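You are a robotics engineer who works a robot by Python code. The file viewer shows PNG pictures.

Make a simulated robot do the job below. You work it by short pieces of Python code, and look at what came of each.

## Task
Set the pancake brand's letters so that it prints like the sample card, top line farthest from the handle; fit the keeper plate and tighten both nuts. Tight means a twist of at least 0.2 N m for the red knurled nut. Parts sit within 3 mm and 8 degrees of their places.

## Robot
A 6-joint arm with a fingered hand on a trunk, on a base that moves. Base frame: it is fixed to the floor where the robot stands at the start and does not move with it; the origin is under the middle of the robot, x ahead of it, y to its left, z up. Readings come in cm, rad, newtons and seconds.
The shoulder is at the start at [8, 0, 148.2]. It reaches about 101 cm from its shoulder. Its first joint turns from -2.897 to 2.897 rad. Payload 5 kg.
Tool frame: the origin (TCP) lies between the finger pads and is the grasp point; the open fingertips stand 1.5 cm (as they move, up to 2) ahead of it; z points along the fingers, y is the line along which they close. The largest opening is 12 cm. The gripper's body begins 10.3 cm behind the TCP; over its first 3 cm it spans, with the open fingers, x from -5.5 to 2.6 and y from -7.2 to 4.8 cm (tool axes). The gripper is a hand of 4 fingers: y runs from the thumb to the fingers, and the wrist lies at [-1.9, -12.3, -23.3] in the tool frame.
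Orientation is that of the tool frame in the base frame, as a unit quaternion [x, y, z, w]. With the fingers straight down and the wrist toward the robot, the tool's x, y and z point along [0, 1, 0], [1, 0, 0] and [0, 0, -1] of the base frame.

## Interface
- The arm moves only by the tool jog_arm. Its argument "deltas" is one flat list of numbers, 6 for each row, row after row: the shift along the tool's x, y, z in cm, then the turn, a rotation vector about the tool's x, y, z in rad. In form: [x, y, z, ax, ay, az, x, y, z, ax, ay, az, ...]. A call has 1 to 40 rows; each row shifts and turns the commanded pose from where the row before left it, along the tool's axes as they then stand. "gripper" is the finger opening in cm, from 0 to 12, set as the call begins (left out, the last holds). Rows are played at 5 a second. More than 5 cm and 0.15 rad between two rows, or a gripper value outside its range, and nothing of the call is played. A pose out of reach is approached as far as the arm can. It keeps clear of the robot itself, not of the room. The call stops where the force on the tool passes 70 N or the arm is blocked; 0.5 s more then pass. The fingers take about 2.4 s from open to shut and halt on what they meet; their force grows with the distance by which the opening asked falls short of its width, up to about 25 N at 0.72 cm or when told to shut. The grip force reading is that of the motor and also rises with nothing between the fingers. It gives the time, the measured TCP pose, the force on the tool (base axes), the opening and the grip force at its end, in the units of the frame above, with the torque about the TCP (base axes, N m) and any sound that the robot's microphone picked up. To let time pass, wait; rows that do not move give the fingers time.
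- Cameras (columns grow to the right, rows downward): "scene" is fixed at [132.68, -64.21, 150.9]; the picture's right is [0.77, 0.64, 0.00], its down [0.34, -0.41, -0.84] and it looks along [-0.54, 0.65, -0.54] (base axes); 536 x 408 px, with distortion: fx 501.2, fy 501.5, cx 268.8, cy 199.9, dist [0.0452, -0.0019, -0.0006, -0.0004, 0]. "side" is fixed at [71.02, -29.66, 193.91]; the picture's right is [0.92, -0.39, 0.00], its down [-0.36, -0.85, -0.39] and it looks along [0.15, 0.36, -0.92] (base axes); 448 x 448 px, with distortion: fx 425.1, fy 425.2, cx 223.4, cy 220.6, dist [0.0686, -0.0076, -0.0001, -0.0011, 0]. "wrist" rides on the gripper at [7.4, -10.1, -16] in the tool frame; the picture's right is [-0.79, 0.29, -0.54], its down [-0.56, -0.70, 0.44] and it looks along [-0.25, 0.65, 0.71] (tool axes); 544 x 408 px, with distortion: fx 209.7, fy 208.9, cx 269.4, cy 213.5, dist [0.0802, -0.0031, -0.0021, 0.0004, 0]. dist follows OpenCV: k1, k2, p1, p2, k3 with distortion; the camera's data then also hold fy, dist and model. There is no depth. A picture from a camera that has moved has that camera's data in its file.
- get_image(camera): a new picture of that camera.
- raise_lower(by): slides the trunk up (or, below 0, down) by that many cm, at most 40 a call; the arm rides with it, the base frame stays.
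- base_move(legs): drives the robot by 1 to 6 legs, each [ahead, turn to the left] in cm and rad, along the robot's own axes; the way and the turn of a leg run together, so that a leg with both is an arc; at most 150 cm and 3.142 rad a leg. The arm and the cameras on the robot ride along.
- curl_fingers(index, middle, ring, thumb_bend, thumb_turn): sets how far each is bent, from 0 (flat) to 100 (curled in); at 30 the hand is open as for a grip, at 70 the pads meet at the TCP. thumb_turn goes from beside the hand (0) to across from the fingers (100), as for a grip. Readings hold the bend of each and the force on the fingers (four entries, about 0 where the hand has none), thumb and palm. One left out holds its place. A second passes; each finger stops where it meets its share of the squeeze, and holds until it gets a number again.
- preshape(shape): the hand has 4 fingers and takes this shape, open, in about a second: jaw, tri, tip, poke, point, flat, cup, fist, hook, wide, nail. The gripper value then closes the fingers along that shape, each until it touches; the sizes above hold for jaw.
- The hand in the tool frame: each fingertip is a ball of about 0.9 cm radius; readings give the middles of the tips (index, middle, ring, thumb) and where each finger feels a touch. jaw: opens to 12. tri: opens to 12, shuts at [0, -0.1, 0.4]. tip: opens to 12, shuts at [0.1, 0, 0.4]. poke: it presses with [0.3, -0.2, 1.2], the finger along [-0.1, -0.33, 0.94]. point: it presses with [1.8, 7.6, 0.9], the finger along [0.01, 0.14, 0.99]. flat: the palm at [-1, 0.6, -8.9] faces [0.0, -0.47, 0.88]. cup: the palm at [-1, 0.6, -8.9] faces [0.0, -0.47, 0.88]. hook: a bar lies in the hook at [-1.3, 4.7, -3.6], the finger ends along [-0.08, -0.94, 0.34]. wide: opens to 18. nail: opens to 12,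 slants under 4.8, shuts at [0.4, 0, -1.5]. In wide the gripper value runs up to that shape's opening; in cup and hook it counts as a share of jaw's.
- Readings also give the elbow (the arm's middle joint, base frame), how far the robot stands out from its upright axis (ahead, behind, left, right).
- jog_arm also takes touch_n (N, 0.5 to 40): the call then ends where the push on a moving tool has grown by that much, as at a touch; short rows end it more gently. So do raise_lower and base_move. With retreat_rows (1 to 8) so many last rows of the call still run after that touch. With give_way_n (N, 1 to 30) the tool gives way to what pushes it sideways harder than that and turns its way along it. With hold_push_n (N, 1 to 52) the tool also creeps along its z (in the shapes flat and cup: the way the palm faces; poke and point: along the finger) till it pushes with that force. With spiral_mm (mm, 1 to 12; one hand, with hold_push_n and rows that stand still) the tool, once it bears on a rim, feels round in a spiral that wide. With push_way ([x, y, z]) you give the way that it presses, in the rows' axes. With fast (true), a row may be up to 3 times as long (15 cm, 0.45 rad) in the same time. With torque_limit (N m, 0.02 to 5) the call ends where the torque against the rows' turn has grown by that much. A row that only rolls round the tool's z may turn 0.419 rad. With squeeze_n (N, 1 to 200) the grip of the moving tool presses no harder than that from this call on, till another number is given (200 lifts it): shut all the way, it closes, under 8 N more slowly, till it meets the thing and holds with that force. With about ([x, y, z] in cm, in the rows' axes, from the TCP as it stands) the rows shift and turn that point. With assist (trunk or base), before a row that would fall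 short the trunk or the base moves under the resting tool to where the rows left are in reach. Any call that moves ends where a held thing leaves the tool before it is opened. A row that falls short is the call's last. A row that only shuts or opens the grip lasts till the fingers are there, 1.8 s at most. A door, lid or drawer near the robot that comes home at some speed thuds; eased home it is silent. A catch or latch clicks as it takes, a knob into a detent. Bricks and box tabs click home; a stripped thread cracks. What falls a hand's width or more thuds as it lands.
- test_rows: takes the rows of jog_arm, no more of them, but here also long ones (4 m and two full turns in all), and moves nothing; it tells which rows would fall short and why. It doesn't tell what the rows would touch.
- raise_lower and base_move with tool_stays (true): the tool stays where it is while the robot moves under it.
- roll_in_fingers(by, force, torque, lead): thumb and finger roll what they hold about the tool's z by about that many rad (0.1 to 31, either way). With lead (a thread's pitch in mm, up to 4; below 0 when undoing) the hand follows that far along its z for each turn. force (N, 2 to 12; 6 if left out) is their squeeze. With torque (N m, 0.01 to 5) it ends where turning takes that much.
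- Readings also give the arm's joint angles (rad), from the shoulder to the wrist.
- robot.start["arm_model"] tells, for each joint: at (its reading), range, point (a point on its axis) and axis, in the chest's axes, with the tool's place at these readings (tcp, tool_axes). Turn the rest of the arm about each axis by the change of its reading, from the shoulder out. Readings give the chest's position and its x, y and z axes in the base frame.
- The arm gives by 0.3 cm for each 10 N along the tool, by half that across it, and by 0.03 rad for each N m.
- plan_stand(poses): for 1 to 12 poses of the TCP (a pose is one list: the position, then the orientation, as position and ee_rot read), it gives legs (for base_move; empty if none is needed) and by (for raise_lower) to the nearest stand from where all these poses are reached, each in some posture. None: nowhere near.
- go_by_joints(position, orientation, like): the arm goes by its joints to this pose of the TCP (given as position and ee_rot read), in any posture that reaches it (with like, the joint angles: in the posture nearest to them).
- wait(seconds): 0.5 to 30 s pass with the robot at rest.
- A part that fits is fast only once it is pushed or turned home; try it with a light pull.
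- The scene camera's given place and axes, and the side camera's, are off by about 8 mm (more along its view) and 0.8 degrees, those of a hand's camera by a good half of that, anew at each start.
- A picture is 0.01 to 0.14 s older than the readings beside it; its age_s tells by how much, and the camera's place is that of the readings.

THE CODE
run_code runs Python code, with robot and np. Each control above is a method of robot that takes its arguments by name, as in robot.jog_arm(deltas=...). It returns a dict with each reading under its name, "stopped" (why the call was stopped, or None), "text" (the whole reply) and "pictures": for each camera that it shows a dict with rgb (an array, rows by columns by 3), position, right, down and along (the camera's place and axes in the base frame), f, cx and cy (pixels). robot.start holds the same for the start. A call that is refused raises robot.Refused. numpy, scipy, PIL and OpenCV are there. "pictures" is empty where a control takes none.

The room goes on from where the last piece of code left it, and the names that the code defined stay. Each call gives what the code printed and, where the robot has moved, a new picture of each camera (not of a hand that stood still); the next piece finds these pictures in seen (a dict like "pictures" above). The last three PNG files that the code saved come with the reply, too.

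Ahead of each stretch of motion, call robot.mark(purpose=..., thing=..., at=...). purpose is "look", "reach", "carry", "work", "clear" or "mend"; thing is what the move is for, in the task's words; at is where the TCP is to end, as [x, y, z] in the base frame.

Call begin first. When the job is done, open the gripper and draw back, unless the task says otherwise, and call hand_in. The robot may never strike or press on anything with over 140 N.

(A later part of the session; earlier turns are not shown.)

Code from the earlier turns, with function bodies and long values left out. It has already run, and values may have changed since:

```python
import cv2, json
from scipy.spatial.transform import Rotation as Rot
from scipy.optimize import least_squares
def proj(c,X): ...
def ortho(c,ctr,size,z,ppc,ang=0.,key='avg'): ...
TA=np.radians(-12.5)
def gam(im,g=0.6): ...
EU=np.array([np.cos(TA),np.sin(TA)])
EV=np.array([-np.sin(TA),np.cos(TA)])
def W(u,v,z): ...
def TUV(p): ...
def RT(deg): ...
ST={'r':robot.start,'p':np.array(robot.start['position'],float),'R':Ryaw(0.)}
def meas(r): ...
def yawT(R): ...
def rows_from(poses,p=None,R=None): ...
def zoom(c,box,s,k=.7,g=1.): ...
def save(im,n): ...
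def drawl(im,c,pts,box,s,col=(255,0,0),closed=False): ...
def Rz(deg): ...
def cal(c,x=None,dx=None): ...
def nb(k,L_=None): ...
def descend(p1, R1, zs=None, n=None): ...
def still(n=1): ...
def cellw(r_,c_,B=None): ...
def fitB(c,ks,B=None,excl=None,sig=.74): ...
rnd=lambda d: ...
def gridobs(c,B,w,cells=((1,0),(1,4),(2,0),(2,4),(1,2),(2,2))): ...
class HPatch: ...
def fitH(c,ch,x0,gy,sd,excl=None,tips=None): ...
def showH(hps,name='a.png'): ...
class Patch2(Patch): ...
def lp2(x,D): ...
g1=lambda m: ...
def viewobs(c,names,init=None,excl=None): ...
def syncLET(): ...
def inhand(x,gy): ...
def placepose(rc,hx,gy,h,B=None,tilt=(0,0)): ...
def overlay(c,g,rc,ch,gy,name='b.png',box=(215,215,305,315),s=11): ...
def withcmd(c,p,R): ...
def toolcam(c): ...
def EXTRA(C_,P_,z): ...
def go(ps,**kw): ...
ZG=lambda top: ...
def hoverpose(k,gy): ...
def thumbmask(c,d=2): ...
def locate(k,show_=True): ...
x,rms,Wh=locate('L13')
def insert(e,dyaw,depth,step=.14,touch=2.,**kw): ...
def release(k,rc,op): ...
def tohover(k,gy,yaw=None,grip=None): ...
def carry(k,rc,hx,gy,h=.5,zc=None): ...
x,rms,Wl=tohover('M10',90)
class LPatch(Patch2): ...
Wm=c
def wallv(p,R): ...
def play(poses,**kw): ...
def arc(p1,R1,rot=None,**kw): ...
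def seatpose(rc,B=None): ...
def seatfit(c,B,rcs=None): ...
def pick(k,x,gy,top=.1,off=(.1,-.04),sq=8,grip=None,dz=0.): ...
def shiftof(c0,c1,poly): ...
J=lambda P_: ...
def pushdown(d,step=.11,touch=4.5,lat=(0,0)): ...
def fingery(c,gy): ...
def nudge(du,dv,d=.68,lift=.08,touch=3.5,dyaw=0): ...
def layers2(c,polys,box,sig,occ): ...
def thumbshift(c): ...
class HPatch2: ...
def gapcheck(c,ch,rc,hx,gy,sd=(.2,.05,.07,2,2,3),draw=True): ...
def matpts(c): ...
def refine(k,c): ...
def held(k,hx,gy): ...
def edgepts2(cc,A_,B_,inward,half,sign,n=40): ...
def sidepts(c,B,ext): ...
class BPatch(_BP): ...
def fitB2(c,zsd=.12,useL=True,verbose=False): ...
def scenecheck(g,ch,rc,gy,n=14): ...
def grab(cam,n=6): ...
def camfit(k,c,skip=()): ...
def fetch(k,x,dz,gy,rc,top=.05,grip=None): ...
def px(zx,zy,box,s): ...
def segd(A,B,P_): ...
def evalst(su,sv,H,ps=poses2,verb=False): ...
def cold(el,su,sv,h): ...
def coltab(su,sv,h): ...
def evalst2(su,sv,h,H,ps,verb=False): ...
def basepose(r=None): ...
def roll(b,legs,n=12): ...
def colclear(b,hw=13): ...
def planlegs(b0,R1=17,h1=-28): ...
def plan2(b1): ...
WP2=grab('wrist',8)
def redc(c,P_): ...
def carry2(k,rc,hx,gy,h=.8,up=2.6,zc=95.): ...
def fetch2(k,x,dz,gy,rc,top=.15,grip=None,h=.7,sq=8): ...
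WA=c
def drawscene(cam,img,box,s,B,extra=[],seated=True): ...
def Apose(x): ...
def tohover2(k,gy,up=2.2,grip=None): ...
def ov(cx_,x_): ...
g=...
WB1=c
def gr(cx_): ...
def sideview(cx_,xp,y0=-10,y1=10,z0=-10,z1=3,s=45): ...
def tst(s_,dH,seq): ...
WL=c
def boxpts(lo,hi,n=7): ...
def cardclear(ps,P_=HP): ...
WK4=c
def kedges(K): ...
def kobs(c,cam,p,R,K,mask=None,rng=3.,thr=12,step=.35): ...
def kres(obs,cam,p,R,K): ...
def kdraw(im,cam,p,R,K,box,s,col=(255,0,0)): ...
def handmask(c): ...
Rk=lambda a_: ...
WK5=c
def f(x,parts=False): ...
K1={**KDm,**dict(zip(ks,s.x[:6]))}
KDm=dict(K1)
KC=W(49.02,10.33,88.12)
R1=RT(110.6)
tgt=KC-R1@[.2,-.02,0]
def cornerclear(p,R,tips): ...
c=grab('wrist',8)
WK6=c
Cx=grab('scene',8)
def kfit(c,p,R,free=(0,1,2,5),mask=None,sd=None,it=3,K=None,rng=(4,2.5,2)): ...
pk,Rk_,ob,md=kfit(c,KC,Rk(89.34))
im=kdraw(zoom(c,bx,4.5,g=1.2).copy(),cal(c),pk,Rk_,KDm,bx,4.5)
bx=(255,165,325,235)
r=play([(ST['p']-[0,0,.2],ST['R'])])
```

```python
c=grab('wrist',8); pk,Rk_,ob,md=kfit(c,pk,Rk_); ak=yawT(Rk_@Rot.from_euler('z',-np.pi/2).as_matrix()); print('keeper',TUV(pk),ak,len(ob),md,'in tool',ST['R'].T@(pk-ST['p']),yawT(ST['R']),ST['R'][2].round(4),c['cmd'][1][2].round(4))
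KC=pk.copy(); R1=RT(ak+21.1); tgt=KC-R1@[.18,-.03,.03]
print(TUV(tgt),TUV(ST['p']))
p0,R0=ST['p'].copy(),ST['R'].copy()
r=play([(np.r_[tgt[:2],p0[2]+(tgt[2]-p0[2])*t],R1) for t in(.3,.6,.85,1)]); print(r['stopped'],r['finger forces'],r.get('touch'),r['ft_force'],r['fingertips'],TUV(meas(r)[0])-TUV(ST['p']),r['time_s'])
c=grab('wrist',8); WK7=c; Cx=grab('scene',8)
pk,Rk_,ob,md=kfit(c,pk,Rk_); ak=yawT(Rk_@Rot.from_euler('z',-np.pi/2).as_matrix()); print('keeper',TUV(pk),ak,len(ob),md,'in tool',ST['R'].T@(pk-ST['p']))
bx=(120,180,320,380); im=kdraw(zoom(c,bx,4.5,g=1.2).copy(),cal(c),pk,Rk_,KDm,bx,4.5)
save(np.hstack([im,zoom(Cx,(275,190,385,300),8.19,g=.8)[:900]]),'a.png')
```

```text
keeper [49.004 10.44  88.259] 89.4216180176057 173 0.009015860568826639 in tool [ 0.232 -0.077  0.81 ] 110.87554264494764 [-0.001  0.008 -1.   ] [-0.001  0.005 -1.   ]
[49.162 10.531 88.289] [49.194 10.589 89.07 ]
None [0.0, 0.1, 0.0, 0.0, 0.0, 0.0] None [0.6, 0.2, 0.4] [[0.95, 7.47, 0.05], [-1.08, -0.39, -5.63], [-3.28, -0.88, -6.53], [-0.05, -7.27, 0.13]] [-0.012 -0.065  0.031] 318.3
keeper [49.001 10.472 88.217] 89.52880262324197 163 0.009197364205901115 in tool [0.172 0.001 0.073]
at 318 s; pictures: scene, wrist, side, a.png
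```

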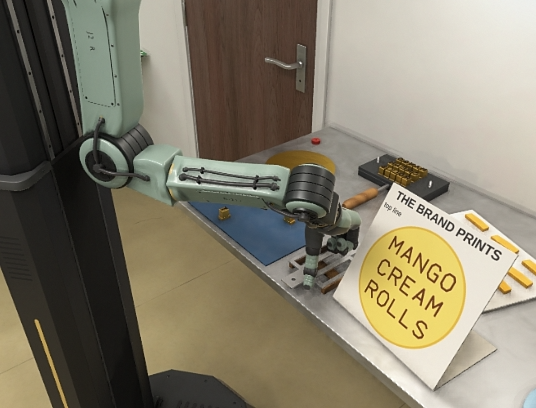

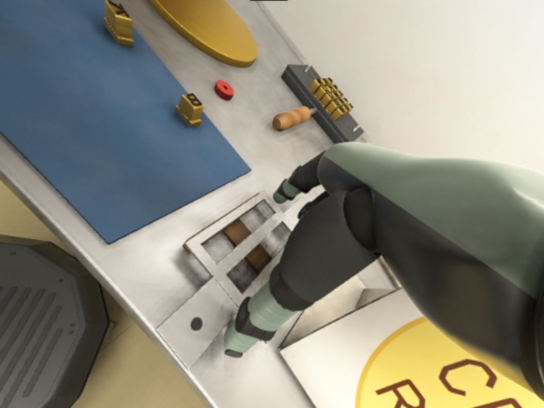

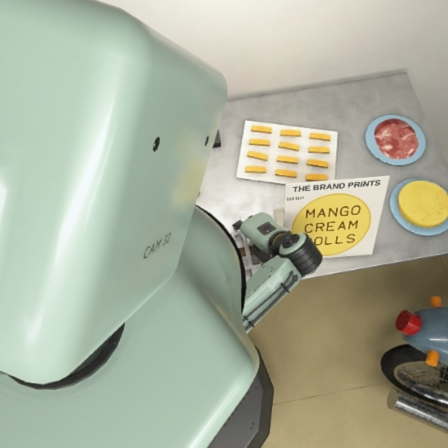

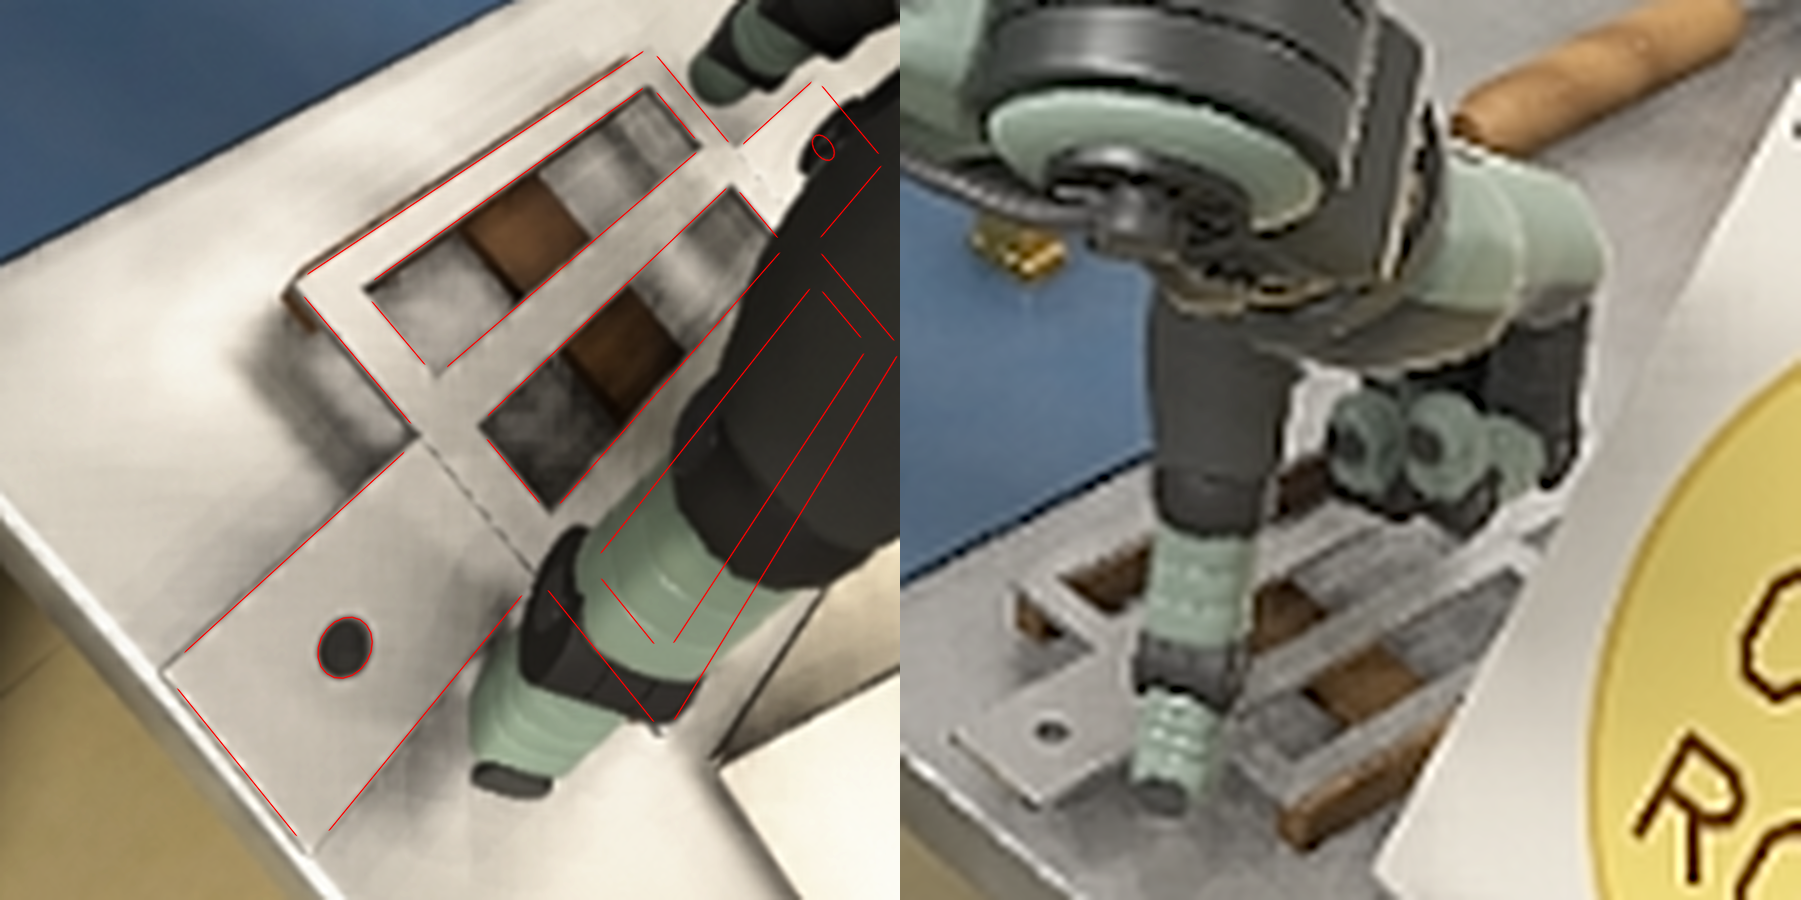

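```python
robot.mark(purpose='reach',thing='keeper plate',at=(ST['p']-[0,0,.2]).tolist())
r=play([(ST['p']+ST['R']@[.05,.05,.22],ST['R'])])
r=robot.preshape(shape='tip'); ST['r']=r; print(r['stopped'],r['shape'],r['bend'],r['fingertips'],r['finger forces'],r.get('touch'),r['opening'])
r=play(still(),gripper=0,squeeze_n=10); print(r['stopped'],r['bend'],r['fingertips'],r['finger forces'],r.get('touch'),r['opening'],r['ft_force'],r['moment'],r['time_s'])
c=grab('wrist',8); WK8=c
pk,Rk_,ob,md=kfit(c,pk,Rk_); ak=yawT(Rk_@Rot.from_euler('z',-np.pi/2).as_matrix()); print('keeper',TUV(pk),ak,len(ob),md,'in tool',ST['R'].T@(pk-ST['p']))
bx=(120,180,320,380); im=kdraw(zoom(c,bx,4.5,g=1.2).copy(),cal(c),pk,Rk_,KDm,bx,4.5); save(im,'a.png')
```

```text
None tip [30.0, 93.0, 95.0, 34.0, 97.0] [[0.04, 6.78, 0.24], [-1.08, -0.39, -5.63], [-3.28, -0.88, -6.53], [-0.05, -6.96, 0.16]] [0.8, 0.0, 0.1, 0.0, 0.8, 0.0] [[-0.08, 6.13, 0.0], None, None, [0.31, -6.3, 0.03]] 11.35
None [31.0, 97.0, 99.0, 31.0, 97.0] [[0.03, 6.6, 0.36], [-1.06, -0.5, -6.24], [-3.32, -0.86, -7.15], [-0.02, -6.85, 0.34]] [13.8, 0.1, 0.1, 0.0, 12.3, 0.1] [[0.05, 5.98, 0.12], None, None, [-0.01, -5.97, 0.06]] 11.19 [-0.2, 0.0, 3.3] [0.1, -0.01, -0.05] 321.1
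keeper [49.009 10.41  88.14 ] 89.17813526621492 156 0.009409063380149352 in tool [ 0.136 -0.11  -0.071]
at 321 s; pictures: scene, wrist, side, a.png
```

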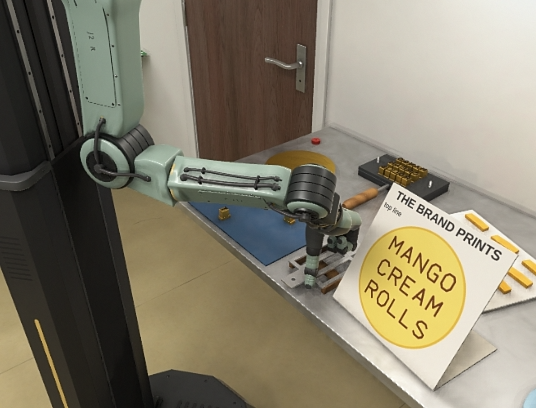

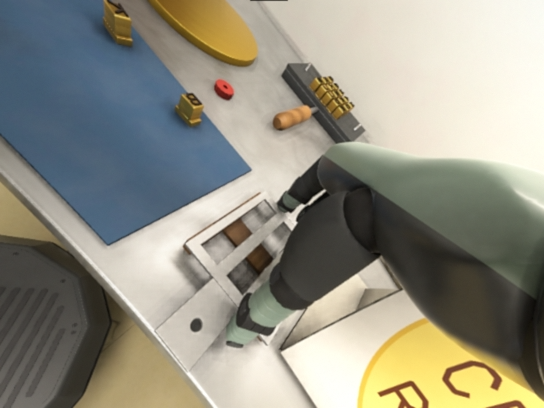

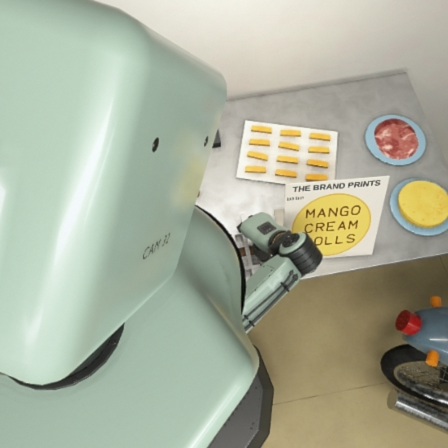

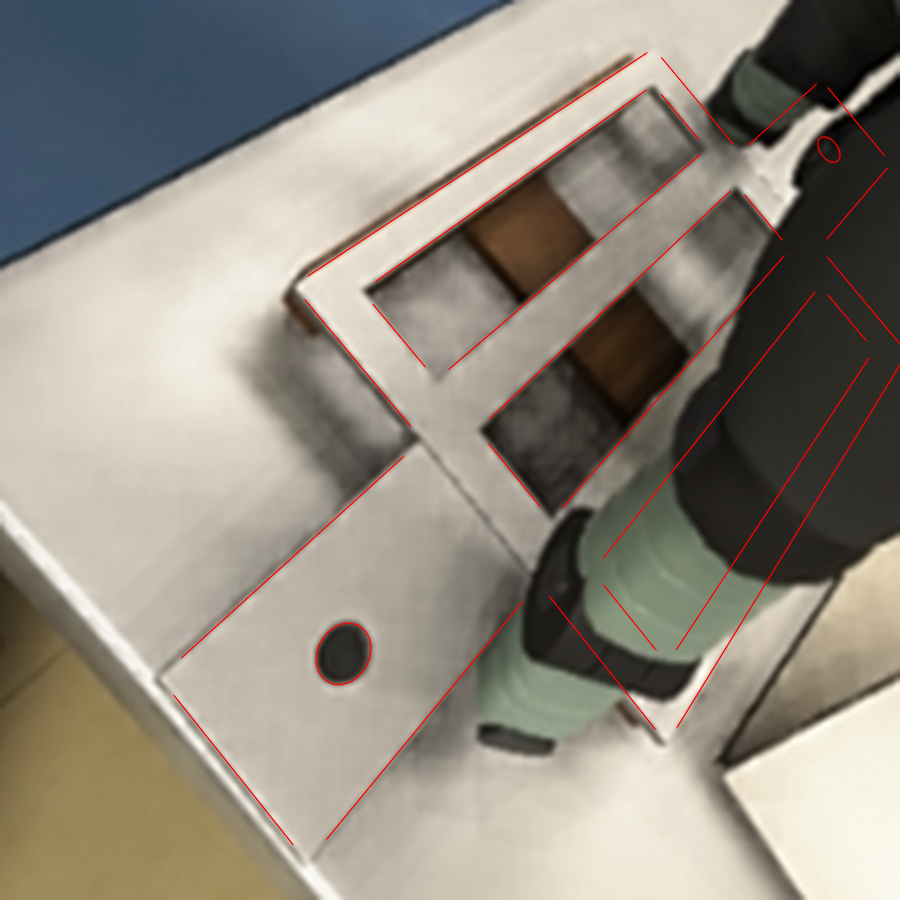

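```python
robot.mark(purpose='carry',thing='keeper plate',at=(cellw(1,2)+[0,0,1.3]).tolist())
def intool(c,pk,Rk_):
    p,R=c['cmd']; Rl=R.T@Rk_; n=Rl[:,2]; return R.T@(pk-p),Rl,(round(np.degrees(np.arctan2(Rl[0,0],Rl[1,0])),2),np.degrees(n[:2]).round(2))
pl0,Rl0,inf=intool(WK8,*kfit(WK8,pk,Rk_,free=range(6),sd=[9,9,9,3,3,9])[:2]); print(pl0,inf)
p0=ST['p'].copy(); r=play([(p0+[0,0,t],ST['R']) for t in(.3,.7,1.15)])
print(r['stopped'],r['fingertips'],r['finger forces'],r.get('touch'),r['opening'],r['ft_force'],r['moment'],r['time_s'])
c=grab('wrist',6); WK9=c; p,R=c['cmd']; pk,Rk_,ob,md=kfit(c,p+R@pl0,R@Rl0,free=range(6),sd=[9,9,9,9,9,9],rng=(5,3,2,2),it=4); pl,Rl,inf=intool(c,pk,Rk_); print(TUV(pk),pl,inf,len(ob),md)
Cx=grab('scene',8); im=kdraw(zoom(c,bx,4.5,g=1.2).copy(),cal(c),pk,Rk_,KDm,bx,4.5); save(np.hstack([im,zoom(Cx,(275,190,385,300),8.19,g=.8)[:900]]),'a.png')
```

```text
[ 0.136 -0.113 -0.066] (np.float64(-21.28), array([-0.09, -0.3 ]))
None [[0.0, 5.48, 0.72], [-1.05, -0.3, -6.93], [-3.24, -0.5, -7.85], [0.1, -5.83, 0.52]] [5.9, 0.0, 0.1, 0.0, 5.8, 0.0] [[-0.02, 5.41, 1.26], None, None, [0.17, -5.08, 0.38]] 11.07 [0.8, 0.0, 5.5] [0.35, 0.05, 0.01] 322.2
[48.642 10.642 88.687] [0.398 0.234 0.533] (np.float64(-21.58), array([0.32, 0.46])) 95 0.02786363405425263
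at 322 s; pictures: scene, wrist, side, a.png
```

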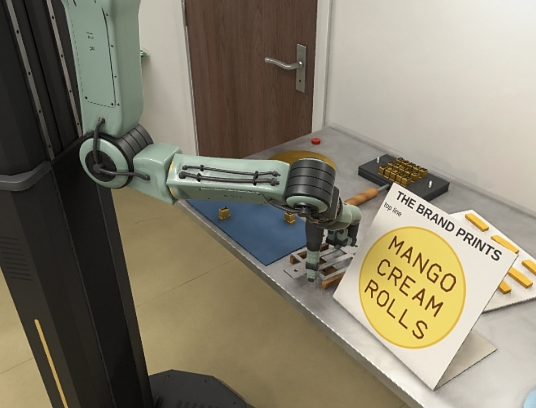

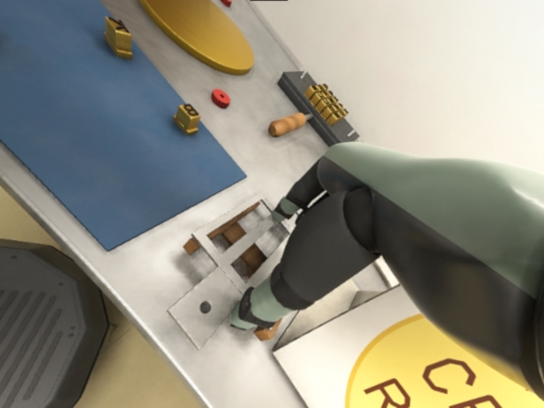

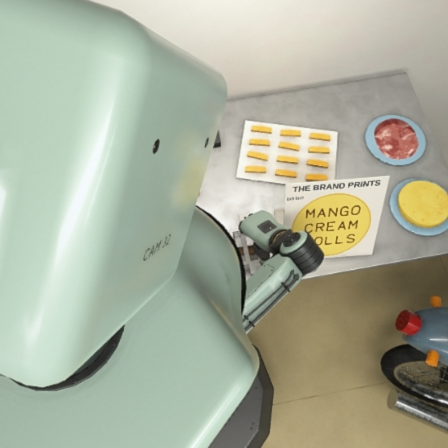

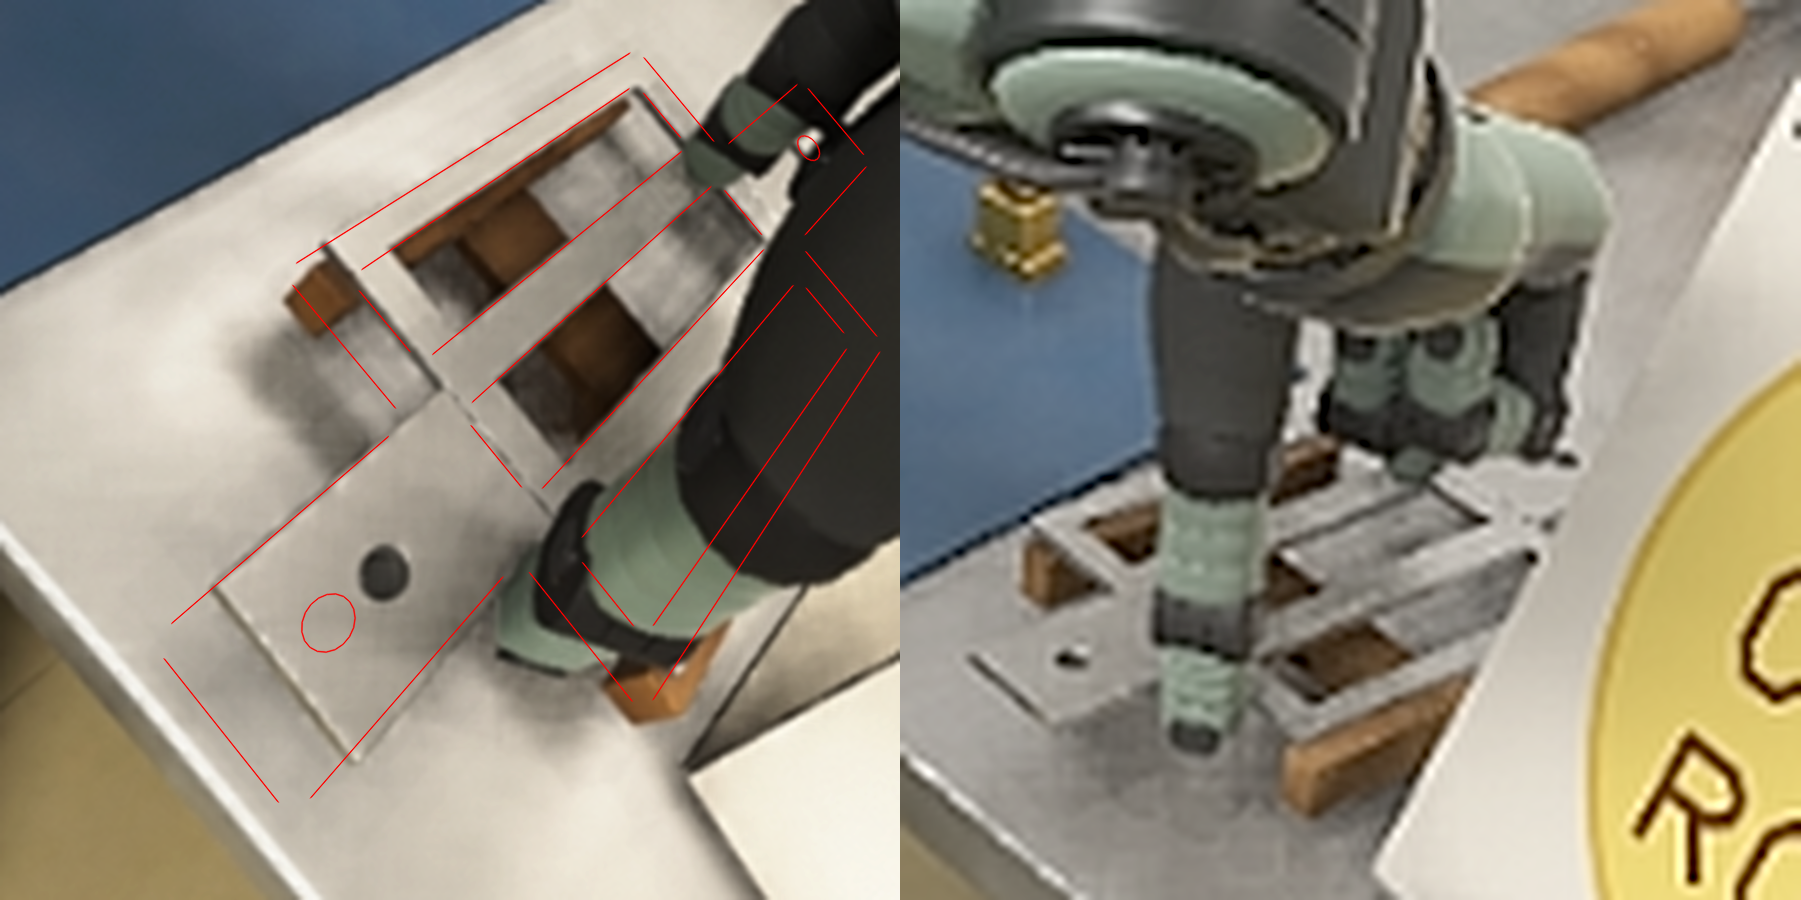

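```python
robot.mark(purpose='mend',thing='keeper plate',at=(ST['p']+[0,0,3]).tolist())
p0=ST['p'].copy(); r=play([(p0,ST['R']),(p0+[0,0,.1],ST['R']),(p0+[0,0,.4],ST['R']),(p0+[0,0,1.1],ST['R']),(p0+[0,0,2.2],ST['R'])],gripper=12)
print(r['stopped'],r['fingertips'],r['finger forces'],r.get('touch'),r['opening'],r['ft_force'],r.get('sound'),r['time_s'])
c=grab('wrist',8); WK10=c; Cx=grab('scene',8)
im=ortho(cal(c),W(49,11.2,88.2),(16,22),88.2,42,TA); im=np.ascontiguousarray(gam(im,1.4))
for i in range(-8,8): x_=int((8+i)*42); cv2.line(im,(x_,0),(x_,12),(255,0,0),1); cv2.putText(im,str(49+i),(x_-10,26),0,.4,(255,0,0),1)
for j in range(0,23): y_=int((11+11.2-j)*42); cv2.line(im,(0,y_),(12,y_),(255,0,0),1); cv2.putText(im,str(j),(14,y_+4),0,.4,(255,0,0),1)
save(np.hstack([im,cv2.resize(zoom(Cx,(275,190,385,300),8,g=.8),(924,im.shape[0]))]),'a.png')
```

```text
None [[-0.02, 6.82, 0.31], [-1.17, -0.39, -5.62], [-3.3, -0.83, -6.62], [-0.05, -7.03, 0.23]] [0.0, 0.0, 0.0, 0.1, 0.1, 0.1] None 10.81 [0.0, 0.7, -1.0] None 329.4
at 337 s; pictures: scene, wrist, side, a.png
```

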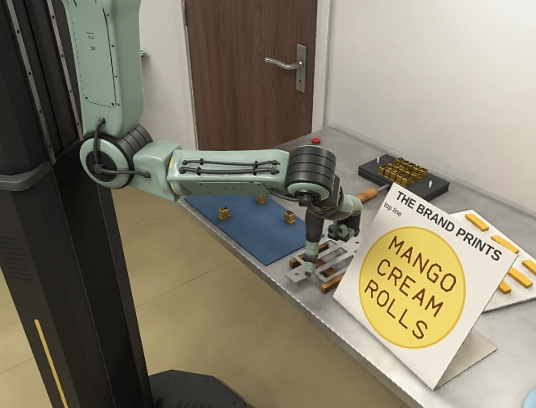

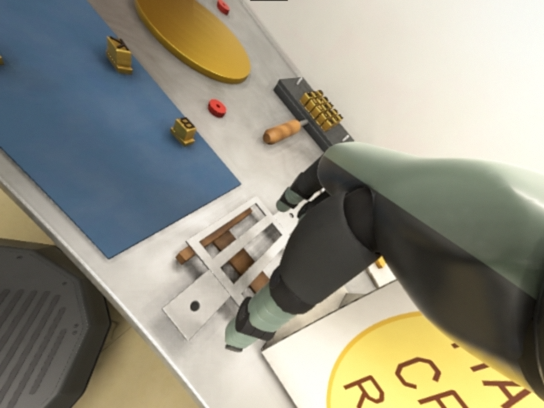

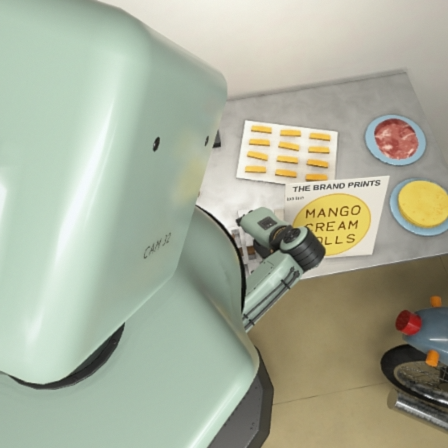

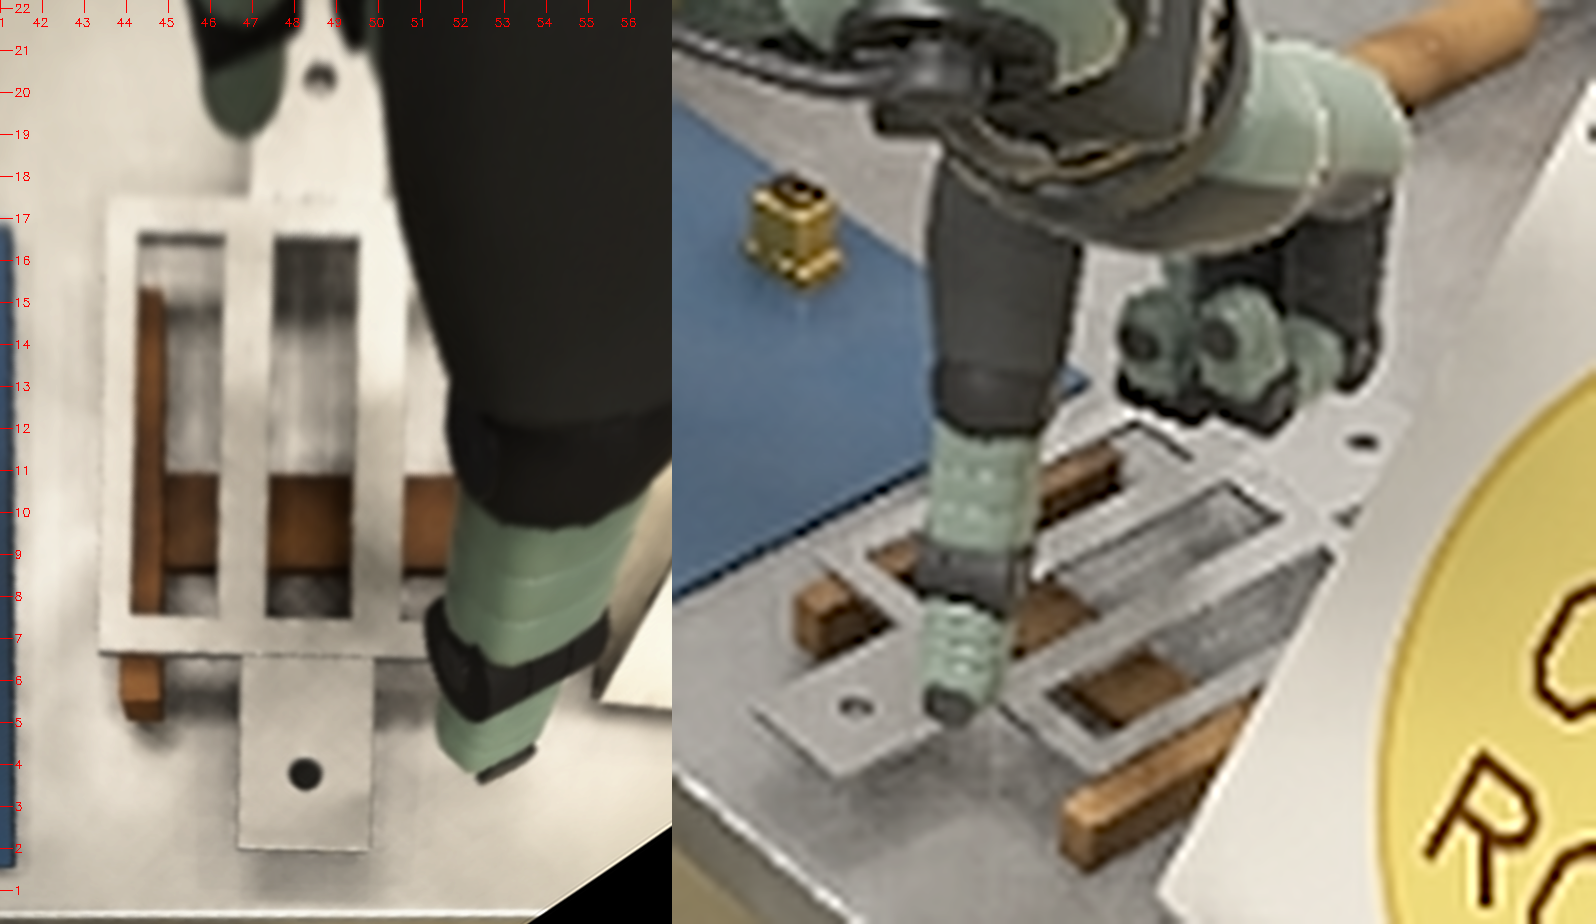

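```python
pk,Rk_,ob,md=kfit(WK10,W(48.45,12.07,88.2),Rk(88.9),free=range(6),sd=[9,9,9,9,9,9]); 
def kinfo(pk,Rk_): n=Rk_[:,2]; return TUV(pk).round(2),round(yawT(Rk_@Rot.from_euler('z',-np.pi/2).as_matrix()),2),'normal lean u,v',np.degrees([n[:2]@EU[:2],n[:2]@EV[:2]]).round(2)
print(kinfo(pk,Rk_),len(ob),md)
c=grab('wrist',4); pk,Rk_,ob,md=kfit(c,pk,Rk_,free=range(6)); print(kinfo(pk,Rk_),len(ob),md); WK11=c
print(robot.get_image(camera='scene')['text'][:200])
# studs: close views
views=[('WA',WA),('WB1',WB1),('WL',WL),('C',g['c'])]+[(k,v) for k,v in [('WP2',WP2)]]
ims=[]
for n,cx_ in [('WA',WA),('WB1',WB1),('WL',WL),('Wh',Wh),('Wl',Wl),('Wm',Wm)]:
    try:
        Bn=fitB2(cx_)[0]
    except Exception as e: continue
    cc=cal(cx_); Rb=Rz(90+Bn['a'])
    for s_ in(-1,1):
        P0=cellw(1,2,Bn)+Rb@[s_*8.2,0,0]; q=proj(cc,P0+[0,0,1])[0].astype(int)
        if not(16<q[0]<528 and 16<q[1]<392) or handmask(cx_)[q[1],q[0]]: continue
        bx=(q[0]-15,q[1]-15,q[0]+15,q[1]+15); im=zoom(cx_,bx,14,g=.9).copy(); th=np.linspace(0,2*np.pi,24)
        for h_,col in((0,(255,0,0)),(1.6,(0,200,0)),(2.2,(0,80,255))): drawl(im,cc,P0+np.c_[.3*np.cos(th),.3*np.sin(th),0*th+h_],np.array(bx[:2]),14,col,True)
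        cv2.putText(im,n+str(s_),(3,16),0,.6,(255,255,0),2); ims.append(im)
while len(ims)%4: ims.append(np.zeros_like(ims[0]))
save(np.vstack([np.hstack(ims[i:i+4]) for i in range(0,len(ims),4)]),'a.png')
```

```text
(array([48.44, 11.97, 88.25]), np.float64(88.81), 'normal lean u,v', array([ 0.16, -0.16])) 197 0.01681607038076871
(array([48.44, 11.97, 88.25]), np.float64(88.81), 'normal lean u,v', array([ 0.19, -0.15])) 197 0.017167884780872278
taken
at 342 s; pictures: a.png
```

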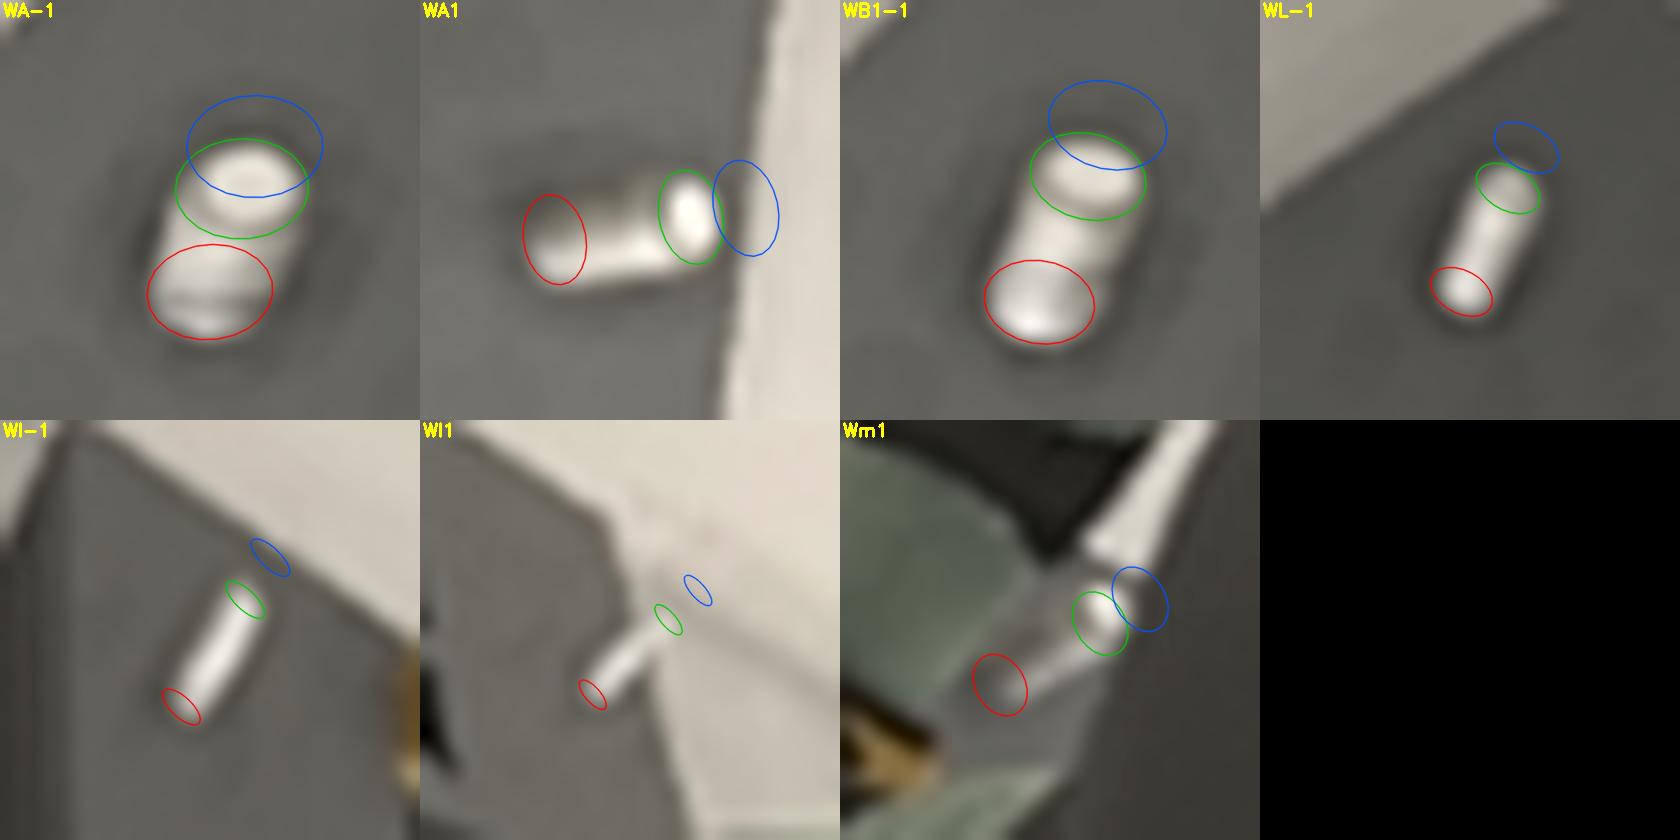

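```python
HP2=np.vstack([boxpts((-6,-7.2,-15.5),(2.9,5,-9)),boxpts((-4.8,-1.5,-9),(0,5.3,-2.8)),boxpts((-1.2,-5.8,-9),(1.4,6.3,-1.5)),boxpts((-1,-4.2,-1.5),(1,4.2,1.4)),boxpts((-7,-13,-20),(3,-2,-14)),boxpts((-8,-19,-30),(4.5,-6,-19)),boxpts((5,-13,-19),(10,-8,-14))])
print(TUV(ST['p']),yawT(ST['R']))
def turnpath(p1,y1,bow,zc,wmax=.135):
    p0,R0=ST['p'],ST['R']; y0=yawT(R0); n=int(np.ceil(abs(np.radians(y1-y0))/wmax))+2; w=np.minimum(np.minimum(np.arange(n)+.6,n-np.arange(n)-.3)/2,1); t=np.cumsum(w)/w.sum(); resid=Rot.from_matrix(RT(y0).T@R0).as_rotvec()
    return [(p0+(p1-p0)*a_+np.asarray(bow)*np.sin(np.pi*a_)**.8+np.array([0,0,zc*np.sin(np.pi*a_)]),RT(y0+(y1-y0)*a_)@Rot.from_rotvec(resid*(1-a_)).as_matrix()) for a_ in np.minimum(t,1-1e-9)]
EU3=W(1,0,0)-W(0,0,0); EV3=W(0,1,0)-W(0,0,0)
ph=W(48.5,12.0,91.3)
for bow in (2,3,4):
    ps=turnpath(ph,-1.2,-EU3*bow,1.0); print(bow,len(ps),cardclear(ps,HP2))
print(cardclear([(W(u_,12,z),RT(-1.2)) for u_ in(48.5,49.1) for z in(91,88.1)],HP2))
t_=robot.test_rows(deltas=rows_from(ps+[(W(49.1,12,88),RT(-1.2)),(W(47,13,94),RT(0)),(W(42,30,95),RT(40)),(W(36.45,49.3,94),RT(90)),(W(36.45,49.3,90),RT(90))])); print(t_['text'])
b=basepose(); _=evalst2(b[0]+8*np.cos(np.radians(b[2])),b[1]+8*np.sin(np.radians(b[2])),b[2],153.1,[('k',(49,12),88.1,-1.2),('kh',(48.5,12),91.3,-1.2),('m',(45,11),92,55),('m2',(46,11),92,25)],True)
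```

```text
[49.097 10.561 91.419] 110.5216180176057
2 17 [2.3 2.6 2.8 2.8 2.5 2.3 2.3 2.6 2.5 2.3 2.2 2.2 2.4 2.4 2.  1.7 1.5]
3 17 [2.4 2.8 3.3 3.5 3.3 3.1 3.2 3.4 3.5 3.3 3.1 3.  3.1 2.9 2.3 1.8 1.5]
4 17 [2.5 3.1 3.8 4.1 4.1 4.  4.1 4.3 4.5 4.3 4.  3.8 3.7 3.4 2.6 1.9 1.5]
[1.4 1.4 0.9 0.8]
would fall short: row 3, 4, 5, 6, 7, 8, 9, 10, 11, 12, 13, 14, 15, 16, 17, 18, 19, 20, 21 (row 3: the arm would meet the robot's body; short by 0.9 cm and 0.122 rad; another posture of the arm reaches the last pose; with assist the robot looks for a place from which the rows are in reach)
fingertips at the last pose, as now bent (base frame): [[90.1, 49.0, 89.3], [89.7, 41.8, 95.2], [91.6, 41.0, 96.2], [87.0, 35.6, 89.5]]
k 0.58 card 21.9 col 12.2 elbow [ 29.2 -23.  112.9]
kh 0.5 card 23.2 col 12.2 elbow [ 29.3 -23.1 112.9]
m 1.08 card 26.0 col 2.8 elbow [ 22.9 -30.1 115.5]
m2 0.8 card 26.5 col 6.9 elbow [ 27.5 -29.2 114.5]
at 344 s; pictures: scene, wrist, side
```

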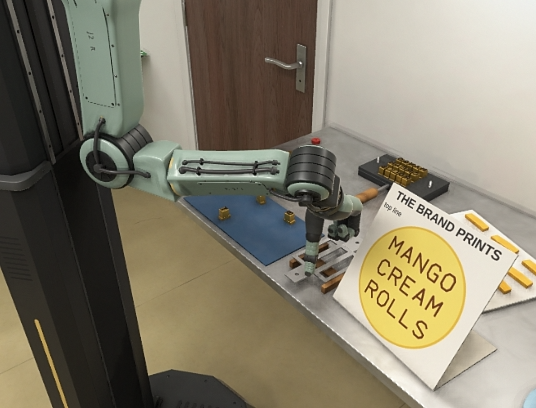

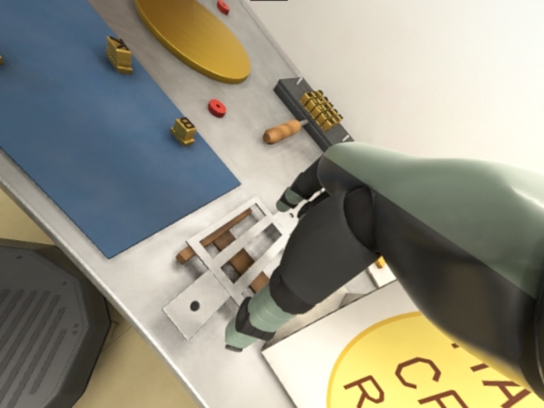

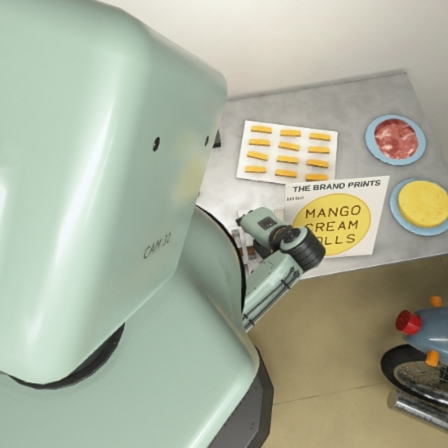

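```python
for bu,bv in ((3,6),(3,8),(3,10),(4,8),(4,10),(2,9)):
    ps=turnpath(ph,-1.2,-EU3*bu+EV3*bv,.6); t_=robot.test_rows(deltas=rows_from(ps+[(W(49.1,12,88),RT(-1.2))]))['text'].split('\n')[0][:140]
    print(bu,bv,cardclear(ps,HP2),t_)
```

```text
3 6 [2.2 2.5 3.  3.6 3.9 3.9 3.6 3.4 3.3 3.1 3.  3.  3.1 2.9 2.5 1.8 1.5] would fall short: row 4, 5, 6, 7, 8, 9, 10, 11, 12, 13, 14, 15 (row 4: the arm would meet the robot's body; short by 0.7 cm and 0.087 rad; a
3 8 [2.1 2.3 2.9 3.6 4.2 4.3 4.4 4.2 3.7 3.3 3.2 3.1 3.1 3.  2.6 1.9 1.5] would fall short: row 5, 6, 7, 8, 9, 10, 11, 12, 13, 14, 15 (row 5: the arm would meet the robot's body; short by 1.0 cm and 0.105 rad; anot
3 10 [2.  2.3 2.8 3.2 3.8 4.5 5.2 5.2 4.9 4.1 3.4 3.2 3.1 3.1 2.7 1.9 1.5] every row is in reach
4 8 [2.2 2.6 3.4 4.3 4.9 5.2 5.3 5.  4.6 4.3 4.1 3.9 3.7 3.5 2.9 2.  1.5] would fall short: row 4, 5, 6, 7, 8, 9, 10, 11, 12, 13, 14 (row 4: the arm would meet the robot's body; short by 0.6 cm and 0.052 rad; anoth
4 10 [2.1 2.6 3.3 3.8 4.5 5.4 6.1 6.1 5.6 4.9 4.3 4.  3.8 3.6 3.  2.  1.5] every row is in reach
2 9 [2.  2.  2.5 2.9 3.3 3.8 4.  3.8 3.5 2.7 2.4 2.4 2.4 2.5 2.3 1.8 1.5] every row is in reach
at 349 s; pictures: scene, wrist, side
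```

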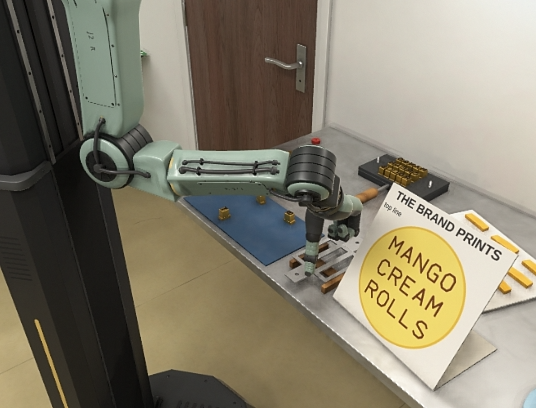

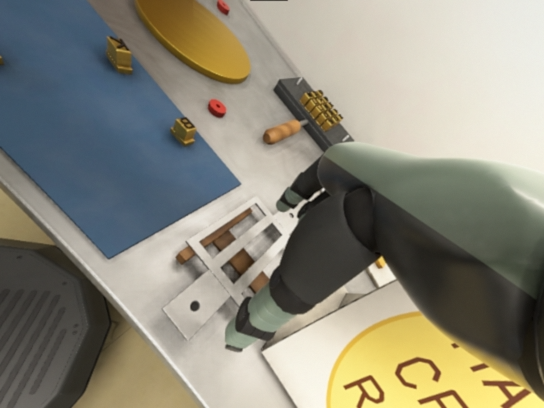

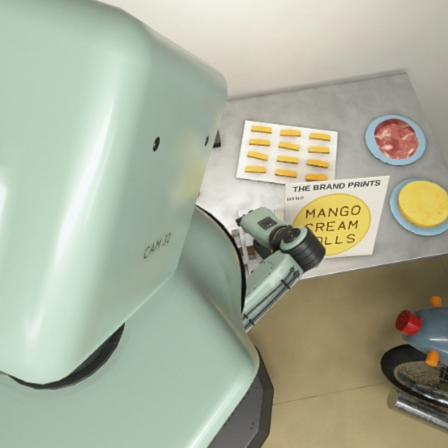

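```python
robot.mark(purpose='reach',thing='keeper plate',at=W(49.05,12,88.1).tolist())
ph=W(48.55,11.95,90.9); ps=turnpath(ph,-1.2,-EU3*4+EV3*10.5,.8); print(cardclear(ps,HP2).min())
r=go(ps,gripper=4.2); print(r['stopped'],r['fingertips'],r['opening'],r['ft_force'],TUV(meas(r)[0])-TUV(ST['p']),r['time_s'])
c=grab('wrist',6); WK12=c; Cx=grab('scene',6)
pk,Rk_,ob,md=kfit(c,pk,Rk_,free=(0,1,2,5),rng=(5,3,2)); print(kinfo(pk,Rk_),len(ob),md,intool(c,pk,Rk_)[::2])
bx=(150,170,350,370); im=kdraw(zoom(c,bx,4.5,g=1.2).copy(),cal(c),pk,Rk_,KDm,bx,4.5); save(np.hstack([im,zoom(Cx,(275,180,385,290),8.19,g=.8)[:900]]),'a.png')
```

```text
1.4
None [[0.02, 2.94, 0.38], [-1.11, -0.47, -5.57], [-3.3, -0.83, -6.62], [0.03, -3.13, 0.37]] 4.24 [-0.8, -0.2, 0.2] [-0.05  -0.122 -0.15 ] 354.2
(array([48.36, 12.01, 88.27]), np.float64(88.9), 'normal lean u,v', array([ 0.19, -0.15])) 212 0.017174482264543656 (array([ 0.051, -0.197,  2.627]), (np.float64(90.13), array([-0.11,  0.36])))
at 354 s; pictures: scene, wrist, side, a.png
```

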